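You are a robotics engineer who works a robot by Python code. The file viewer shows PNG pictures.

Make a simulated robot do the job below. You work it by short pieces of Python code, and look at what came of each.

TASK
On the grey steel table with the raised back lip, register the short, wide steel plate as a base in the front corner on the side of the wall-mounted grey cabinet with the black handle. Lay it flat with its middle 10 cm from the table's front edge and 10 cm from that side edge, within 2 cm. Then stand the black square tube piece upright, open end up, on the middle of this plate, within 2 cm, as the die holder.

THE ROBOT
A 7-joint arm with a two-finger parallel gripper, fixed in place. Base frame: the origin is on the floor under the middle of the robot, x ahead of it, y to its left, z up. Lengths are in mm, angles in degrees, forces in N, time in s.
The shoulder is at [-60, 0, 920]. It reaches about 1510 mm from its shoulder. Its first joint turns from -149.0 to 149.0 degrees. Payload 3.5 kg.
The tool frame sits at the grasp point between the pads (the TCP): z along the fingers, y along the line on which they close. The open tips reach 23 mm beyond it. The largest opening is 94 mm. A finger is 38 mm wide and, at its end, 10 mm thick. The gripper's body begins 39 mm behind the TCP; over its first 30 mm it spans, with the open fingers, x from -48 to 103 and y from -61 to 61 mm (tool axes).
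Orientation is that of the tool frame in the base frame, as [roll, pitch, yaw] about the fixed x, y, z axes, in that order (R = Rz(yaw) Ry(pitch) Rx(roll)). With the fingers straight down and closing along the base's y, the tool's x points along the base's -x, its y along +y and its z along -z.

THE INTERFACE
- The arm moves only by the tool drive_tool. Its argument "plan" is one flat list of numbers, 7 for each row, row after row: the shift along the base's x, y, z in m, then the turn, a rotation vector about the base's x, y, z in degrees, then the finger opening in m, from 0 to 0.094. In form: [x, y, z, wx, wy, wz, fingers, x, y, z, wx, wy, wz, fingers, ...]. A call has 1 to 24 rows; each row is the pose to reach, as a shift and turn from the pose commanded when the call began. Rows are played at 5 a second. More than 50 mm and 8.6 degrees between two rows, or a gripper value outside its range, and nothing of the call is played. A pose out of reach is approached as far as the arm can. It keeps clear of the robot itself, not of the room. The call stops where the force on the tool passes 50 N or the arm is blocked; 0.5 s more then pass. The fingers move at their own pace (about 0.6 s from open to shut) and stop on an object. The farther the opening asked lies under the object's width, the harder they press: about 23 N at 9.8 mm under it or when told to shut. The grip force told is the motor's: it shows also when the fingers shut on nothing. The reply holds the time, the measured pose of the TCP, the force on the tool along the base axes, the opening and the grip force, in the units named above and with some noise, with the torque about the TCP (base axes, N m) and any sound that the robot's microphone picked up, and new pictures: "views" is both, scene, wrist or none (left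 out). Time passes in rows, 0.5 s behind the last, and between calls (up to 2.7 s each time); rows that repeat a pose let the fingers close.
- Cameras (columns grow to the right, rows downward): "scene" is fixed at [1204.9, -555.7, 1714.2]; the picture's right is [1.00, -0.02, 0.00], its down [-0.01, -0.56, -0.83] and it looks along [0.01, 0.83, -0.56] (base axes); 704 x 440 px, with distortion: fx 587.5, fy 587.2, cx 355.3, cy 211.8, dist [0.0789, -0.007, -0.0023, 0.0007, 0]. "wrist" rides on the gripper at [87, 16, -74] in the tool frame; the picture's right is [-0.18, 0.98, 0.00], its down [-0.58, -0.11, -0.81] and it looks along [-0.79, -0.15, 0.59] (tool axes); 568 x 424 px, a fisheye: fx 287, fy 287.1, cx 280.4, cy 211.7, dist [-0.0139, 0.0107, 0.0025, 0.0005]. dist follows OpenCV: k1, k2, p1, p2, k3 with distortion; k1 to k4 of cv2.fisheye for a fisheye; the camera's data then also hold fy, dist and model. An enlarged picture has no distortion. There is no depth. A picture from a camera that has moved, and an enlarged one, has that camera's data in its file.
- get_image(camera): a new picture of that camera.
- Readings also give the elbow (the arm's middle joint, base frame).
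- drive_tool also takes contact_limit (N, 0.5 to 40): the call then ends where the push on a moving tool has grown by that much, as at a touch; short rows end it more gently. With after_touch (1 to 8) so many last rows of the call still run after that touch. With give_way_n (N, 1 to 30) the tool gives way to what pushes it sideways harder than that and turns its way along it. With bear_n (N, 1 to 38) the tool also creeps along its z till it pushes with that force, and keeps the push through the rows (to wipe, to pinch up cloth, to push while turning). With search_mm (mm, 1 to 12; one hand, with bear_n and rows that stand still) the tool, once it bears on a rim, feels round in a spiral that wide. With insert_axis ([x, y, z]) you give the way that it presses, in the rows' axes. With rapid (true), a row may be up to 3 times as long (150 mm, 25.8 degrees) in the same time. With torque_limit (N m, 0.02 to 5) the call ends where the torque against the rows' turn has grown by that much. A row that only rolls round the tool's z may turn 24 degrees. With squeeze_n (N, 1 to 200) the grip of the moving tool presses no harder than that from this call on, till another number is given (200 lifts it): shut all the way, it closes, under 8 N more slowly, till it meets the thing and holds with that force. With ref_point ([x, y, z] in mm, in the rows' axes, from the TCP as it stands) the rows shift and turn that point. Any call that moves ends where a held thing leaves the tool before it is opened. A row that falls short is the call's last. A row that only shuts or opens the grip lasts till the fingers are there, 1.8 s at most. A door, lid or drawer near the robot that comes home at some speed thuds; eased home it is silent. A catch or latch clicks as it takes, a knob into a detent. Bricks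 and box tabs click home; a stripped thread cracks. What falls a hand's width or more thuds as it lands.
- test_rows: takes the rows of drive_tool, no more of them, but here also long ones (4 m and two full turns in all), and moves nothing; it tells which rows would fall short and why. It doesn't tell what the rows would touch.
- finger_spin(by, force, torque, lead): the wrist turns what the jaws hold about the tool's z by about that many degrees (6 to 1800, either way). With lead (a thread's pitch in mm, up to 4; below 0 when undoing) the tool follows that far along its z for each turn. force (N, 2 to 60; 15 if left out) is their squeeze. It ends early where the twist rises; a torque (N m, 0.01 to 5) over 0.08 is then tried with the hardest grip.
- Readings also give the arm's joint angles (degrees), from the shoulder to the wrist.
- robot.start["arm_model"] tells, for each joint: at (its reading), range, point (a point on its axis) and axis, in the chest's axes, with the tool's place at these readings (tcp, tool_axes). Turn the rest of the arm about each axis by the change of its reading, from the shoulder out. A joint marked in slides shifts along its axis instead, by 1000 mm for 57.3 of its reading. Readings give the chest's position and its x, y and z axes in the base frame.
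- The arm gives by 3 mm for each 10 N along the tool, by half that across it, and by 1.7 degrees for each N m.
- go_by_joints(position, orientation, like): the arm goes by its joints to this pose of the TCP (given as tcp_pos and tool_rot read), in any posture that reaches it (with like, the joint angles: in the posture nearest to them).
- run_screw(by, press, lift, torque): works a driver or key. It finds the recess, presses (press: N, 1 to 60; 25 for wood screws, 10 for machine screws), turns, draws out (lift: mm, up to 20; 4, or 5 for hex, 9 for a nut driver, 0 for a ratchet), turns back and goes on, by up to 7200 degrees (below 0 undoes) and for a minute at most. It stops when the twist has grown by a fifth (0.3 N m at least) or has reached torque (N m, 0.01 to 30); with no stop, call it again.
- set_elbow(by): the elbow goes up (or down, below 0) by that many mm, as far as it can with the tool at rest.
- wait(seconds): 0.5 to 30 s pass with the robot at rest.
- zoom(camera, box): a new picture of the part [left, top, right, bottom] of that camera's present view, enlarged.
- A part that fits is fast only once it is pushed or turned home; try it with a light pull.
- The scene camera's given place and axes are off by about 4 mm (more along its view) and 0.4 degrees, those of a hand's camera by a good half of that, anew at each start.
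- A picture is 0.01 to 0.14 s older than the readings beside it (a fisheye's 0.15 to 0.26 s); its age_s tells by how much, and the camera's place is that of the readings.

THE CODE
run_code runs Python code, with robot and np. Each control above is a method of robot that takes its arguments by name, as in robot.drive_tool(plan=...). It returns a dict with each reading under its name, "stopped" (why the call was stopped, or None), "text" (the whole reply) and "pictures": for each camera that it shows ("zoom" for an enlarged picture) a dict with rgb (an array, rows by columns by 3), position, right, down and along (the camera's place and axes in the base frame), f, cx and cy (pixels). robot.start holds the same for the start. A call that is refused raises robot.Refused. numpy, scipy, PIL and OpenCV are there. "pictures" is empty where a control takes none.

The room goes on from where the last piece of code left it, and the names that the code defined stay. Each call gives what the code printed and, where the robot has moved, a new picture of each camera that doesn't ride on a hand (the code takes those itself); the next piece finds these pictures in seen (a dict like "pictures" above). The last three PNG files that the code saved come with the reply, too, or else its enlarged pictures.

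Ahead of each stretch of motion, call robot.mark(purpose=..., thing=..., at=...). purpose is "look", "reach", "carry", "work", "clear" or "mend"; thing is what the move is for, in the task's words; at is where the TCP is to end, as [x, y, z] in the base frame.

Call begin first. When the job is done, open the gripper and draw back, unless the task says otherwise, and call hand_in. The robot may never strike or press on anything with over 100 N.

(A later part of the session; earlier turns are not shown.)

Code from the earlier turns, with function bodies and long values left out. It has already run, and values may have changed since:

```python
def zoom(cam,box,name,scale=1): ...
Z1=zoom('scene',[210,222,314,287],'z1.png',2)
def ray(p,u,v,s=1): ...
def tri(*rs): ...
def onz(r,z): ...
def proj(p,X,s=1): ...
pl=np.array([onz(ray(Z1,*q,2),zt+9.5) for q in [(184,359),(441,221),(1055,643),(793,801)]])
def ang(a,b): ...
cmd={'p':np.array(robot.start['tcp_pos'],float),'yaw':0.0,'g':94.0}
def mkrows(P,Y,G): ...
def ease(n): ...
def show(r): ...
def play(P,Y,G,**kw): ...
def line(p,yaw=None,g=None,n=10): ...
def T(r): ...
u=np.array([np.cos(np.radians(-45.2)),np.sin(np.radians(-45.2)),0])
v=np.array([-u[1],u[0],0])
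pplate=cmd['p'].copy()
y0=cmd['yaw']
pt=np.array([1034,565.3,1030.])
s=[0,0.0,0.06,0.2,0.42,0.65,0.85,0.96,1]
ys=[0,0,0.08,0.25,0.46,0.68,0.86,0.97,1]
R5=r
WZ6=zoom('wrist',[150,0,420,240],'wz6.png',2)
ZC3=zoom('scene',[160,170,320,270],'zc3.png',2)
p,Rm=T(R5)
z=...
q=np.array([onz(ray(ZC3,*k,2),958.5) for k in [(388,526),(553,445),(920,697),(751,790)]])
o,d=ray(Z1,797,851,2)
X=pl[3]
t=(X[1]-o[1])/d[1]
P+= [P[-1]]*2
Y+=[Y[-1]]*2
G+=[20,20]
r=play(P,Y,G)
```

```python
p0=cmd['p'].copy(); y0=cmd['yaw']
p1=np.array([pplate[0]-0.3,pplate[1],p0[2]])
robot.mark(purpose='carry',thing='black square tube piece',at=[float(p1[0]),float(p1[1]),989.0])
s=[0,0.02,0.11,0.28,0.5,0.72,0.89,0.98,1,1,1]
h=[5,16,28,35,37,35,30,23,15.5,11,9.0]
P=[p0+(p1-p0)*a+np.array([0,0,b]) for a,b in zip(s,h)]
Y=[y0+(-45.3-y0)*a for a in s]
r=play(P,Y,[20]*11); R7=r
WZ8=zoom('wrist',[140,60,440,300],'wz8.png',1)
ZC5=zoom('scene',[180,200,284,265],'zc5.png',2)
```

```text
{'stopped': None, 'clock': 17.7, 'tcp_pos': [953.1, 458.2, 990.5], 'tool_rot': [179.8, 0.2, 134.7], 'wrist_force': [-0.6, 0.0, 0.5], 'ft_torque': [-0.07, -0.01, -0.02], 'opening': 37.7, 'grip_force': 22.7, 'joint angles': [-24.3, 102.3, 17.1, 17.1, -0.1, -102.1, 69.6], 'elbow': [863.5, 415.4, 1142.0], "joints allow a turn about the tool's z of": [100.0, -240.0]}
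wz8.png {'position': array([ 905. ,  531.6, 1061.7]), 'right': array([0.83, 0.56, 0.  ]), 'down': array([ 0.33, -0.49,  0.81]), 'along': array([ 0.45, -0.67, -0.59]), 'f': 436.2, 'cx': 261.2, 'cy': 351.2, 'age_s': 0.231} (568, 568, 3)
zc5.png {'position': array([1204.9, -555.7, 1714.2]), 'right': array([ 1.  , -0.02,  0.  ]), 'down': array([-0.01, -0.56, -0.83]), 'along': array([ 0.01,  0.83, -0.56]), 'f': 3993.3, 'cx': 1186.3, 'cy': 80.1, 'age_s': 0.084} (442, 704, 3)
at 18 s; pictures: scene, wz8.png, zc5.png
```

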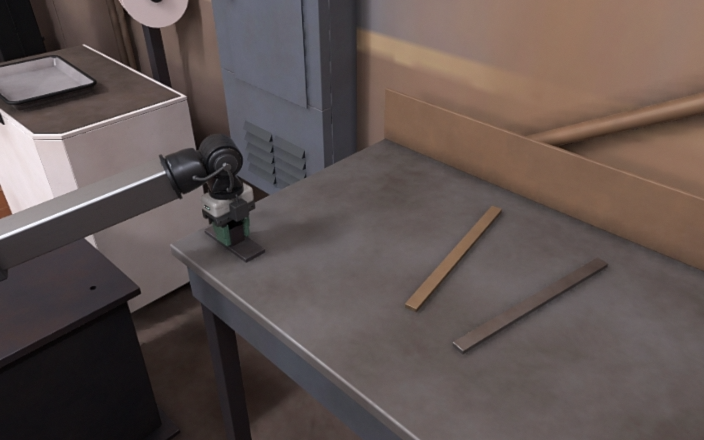

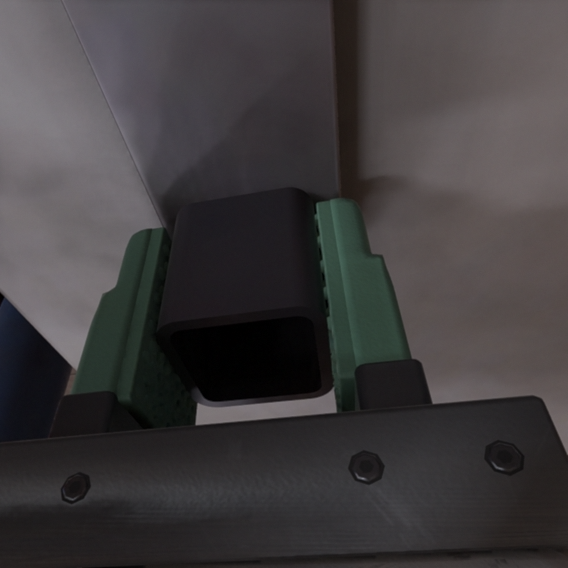

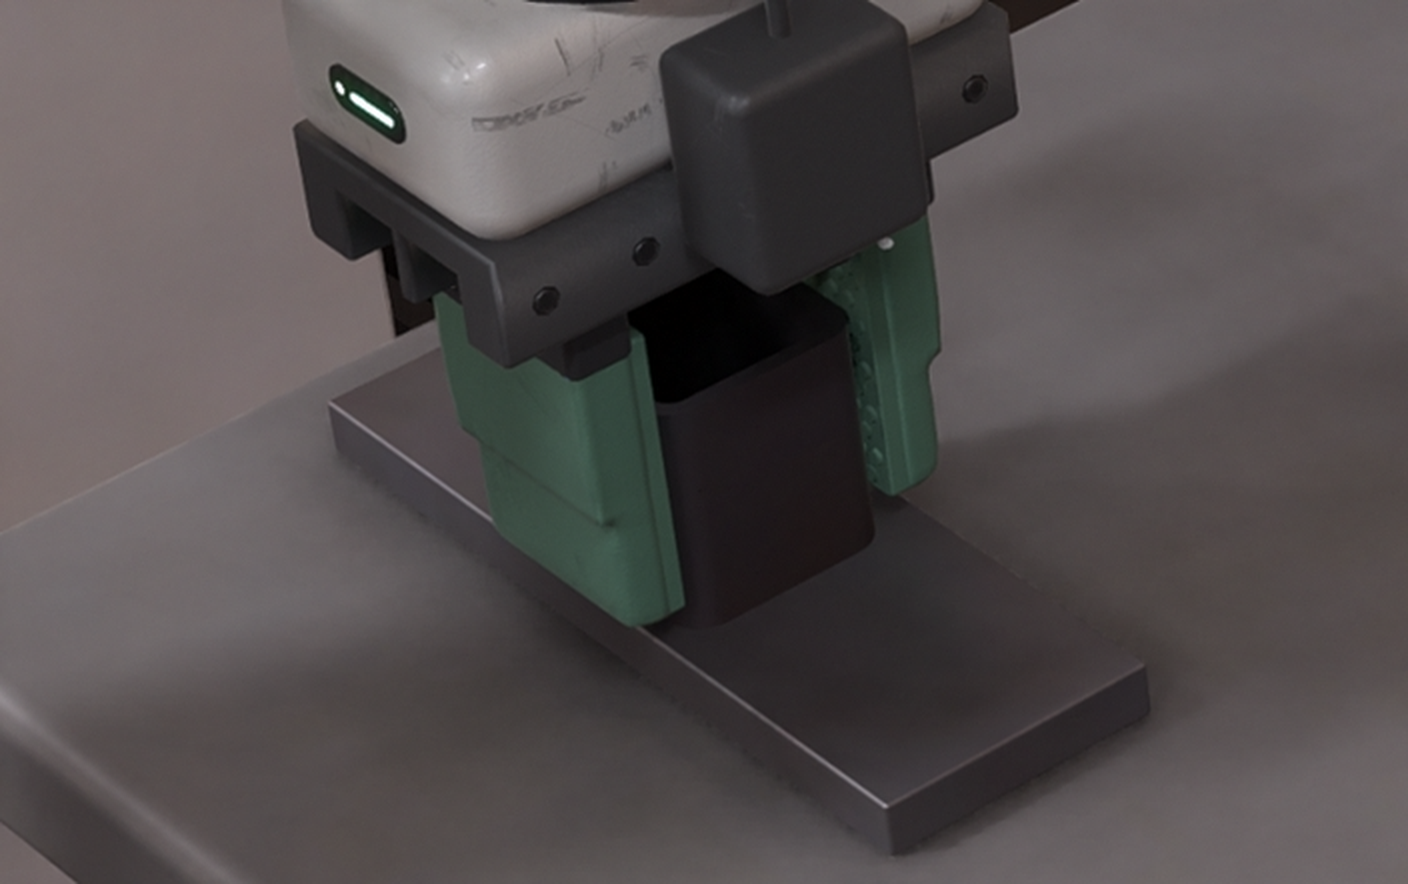

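```python
p0=cmd['p'].copy()
robot.mark(purpose='clear',thing='black square tube piece',at=[float(p0[0]),float(p0[1]),float(p0[2]+150)])
P,Y,G=line(p0+[0,0,150],None,94,7)
r=play([p0]+P,[cmd['yaw']]+Y,[94]+G); R8=r
WZ9=zoom('wrist',[130,0,430,200],'wz9.png',1)
ZC6=zoom('scene',[165,200,277,270],'zc6.png',2)
```

```text
{'stopped': None, 'clock': 20.4, 'tcp_pos': [955.5, 459.8, 1139.5], 'tool_rot': [-179.9, 0.2, 134.7], 'wrist_force': [0.0, -0.6, -0.7], 'ft_torque': [-0.01, -0.02, 0.03], 'opening': 94.0, 'grip_force': 0.1, 'joint angles': [-24.3, 109.4, 18.3, 18.3, -0.3, -109.4, 69.6], 'elbow': [871.5, 418.7, 1278.7], "joints allow a turn about the tool's z of": [100.0, -60.0]}
wz9.png {'position': array([ 906.1,  531.7, 1210.2]), 'right': array([ 0.83,  0.56, -0.  ]), 'down': array([ 0.33, -0.49,  0.81]), 'along': array([ 0.45, -0.67, -0.59]), 'f': 384.8, 'cx': 284.8, 'cy': 492.1, 'age_s': 0.227} (568, 568, 3)
zc6.png {'position': array([1204.9, -555.7, 1714.2]), 'right': array([ 1.  , -0.02,  0.  ]), 'down': array([-0.01, -0.56, -0.83]), 'along': array([ 0.01,  0.83, -0.56]), 'f': 3706.1, 'cx': 1194.2, 'cy': 74.4, 'age_s': 0.046} (442, 704, 3)
at 20 s; pictures: scene, wz9.png, zc6.png
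```

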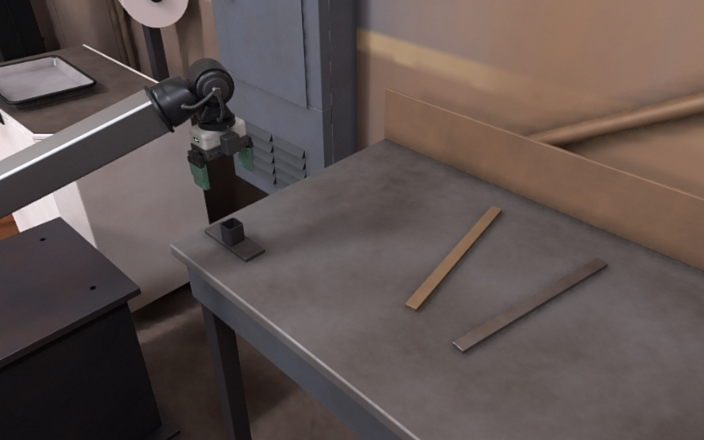

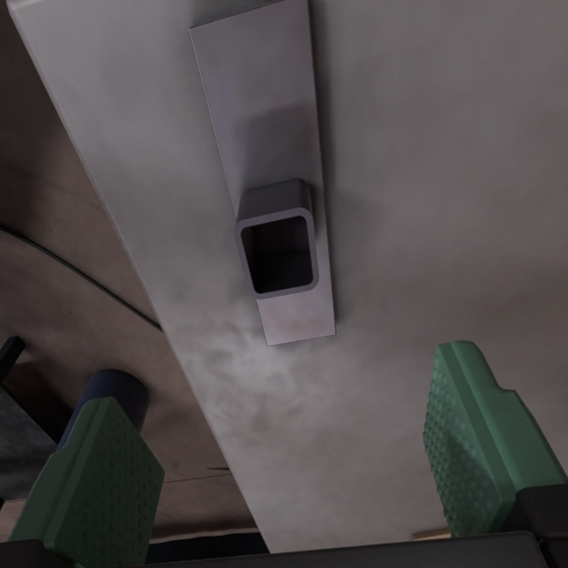

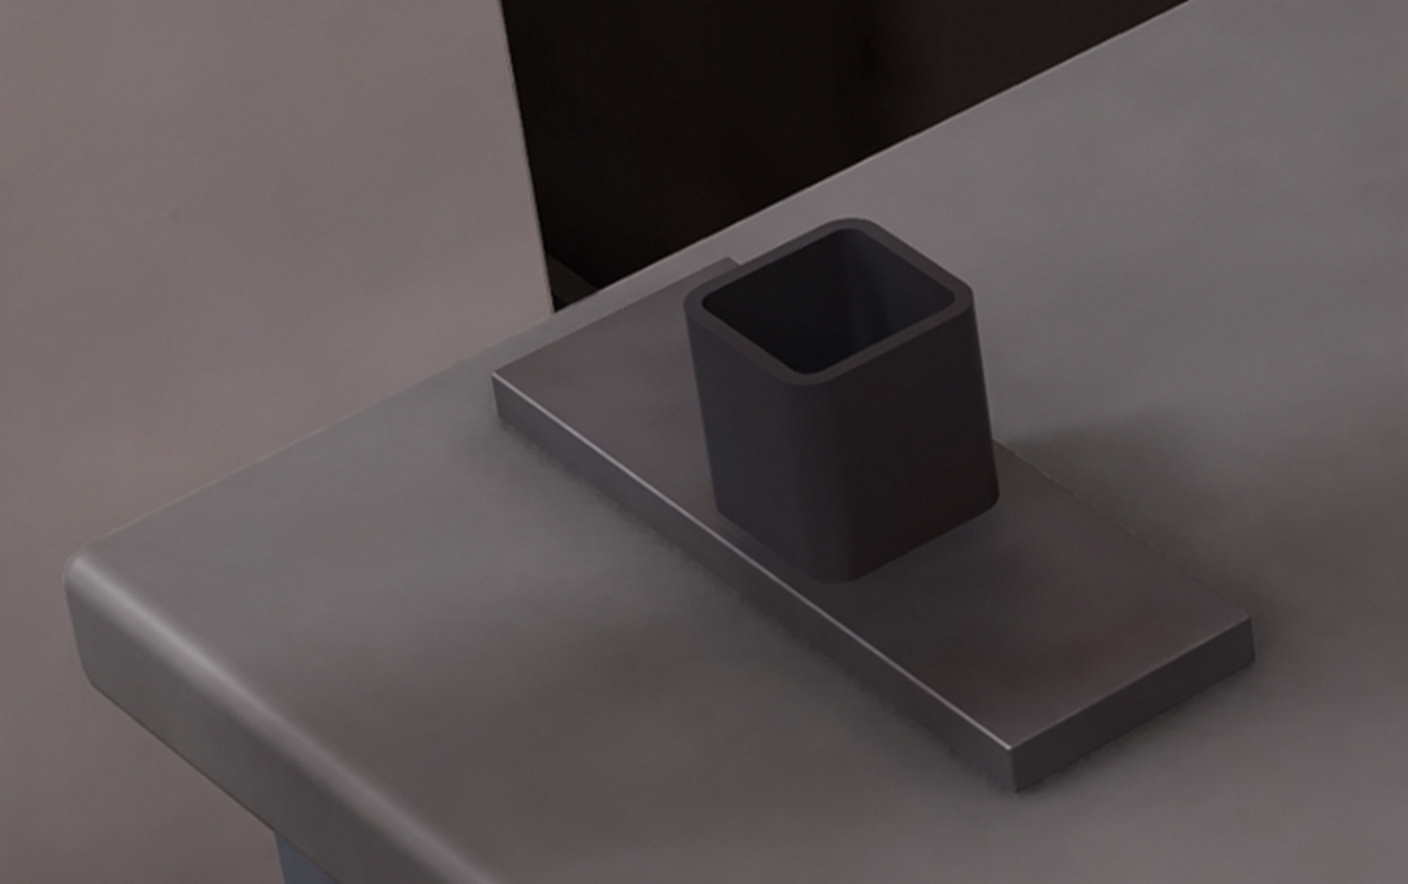

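```python
a=onz(ray(WZ9,190,29),958.5);b=onz(ray(WZ9,335,334),958.5);c=(a+b)/2
print('wrist: front',[(c-onz(ray(WZ9,*k),947))@v for k in [(8,10),(163,330),(271,553)]],'side (corner)',(c-onz(ray(WZ9,7,0),947))@u)
print('wrist tube-plate',onz(ray(WZ9,279,256),999)-c)
a=onz(ray(ZC6,492,374,2),958.5);b=onz(ray(ZC6,1251,615,2),958.5);c=(a+b)/2
print('scene: side silhouette',(c-onz(ray(ZC6,900,141,2),949))@u,'tube-plate',onz(ray(ZC6,829,300,2),999)-c)
```

```text
wrist: front [np.float64(100.44167067187837), np.float64(100.08127597284322), np.float64(99.22681371352076)] side (corner) 96.76317990495555
wrist tube-plate [ 0.09 -1.69 40.5 ]
scene: side silhouette 94.64035821385511 tube-plate [-0.88 -0.75 40.5 ]
at 20 s; pictures: none, as the robot has not moved
```

Request:
hand_in()

```text
Handed in.
```

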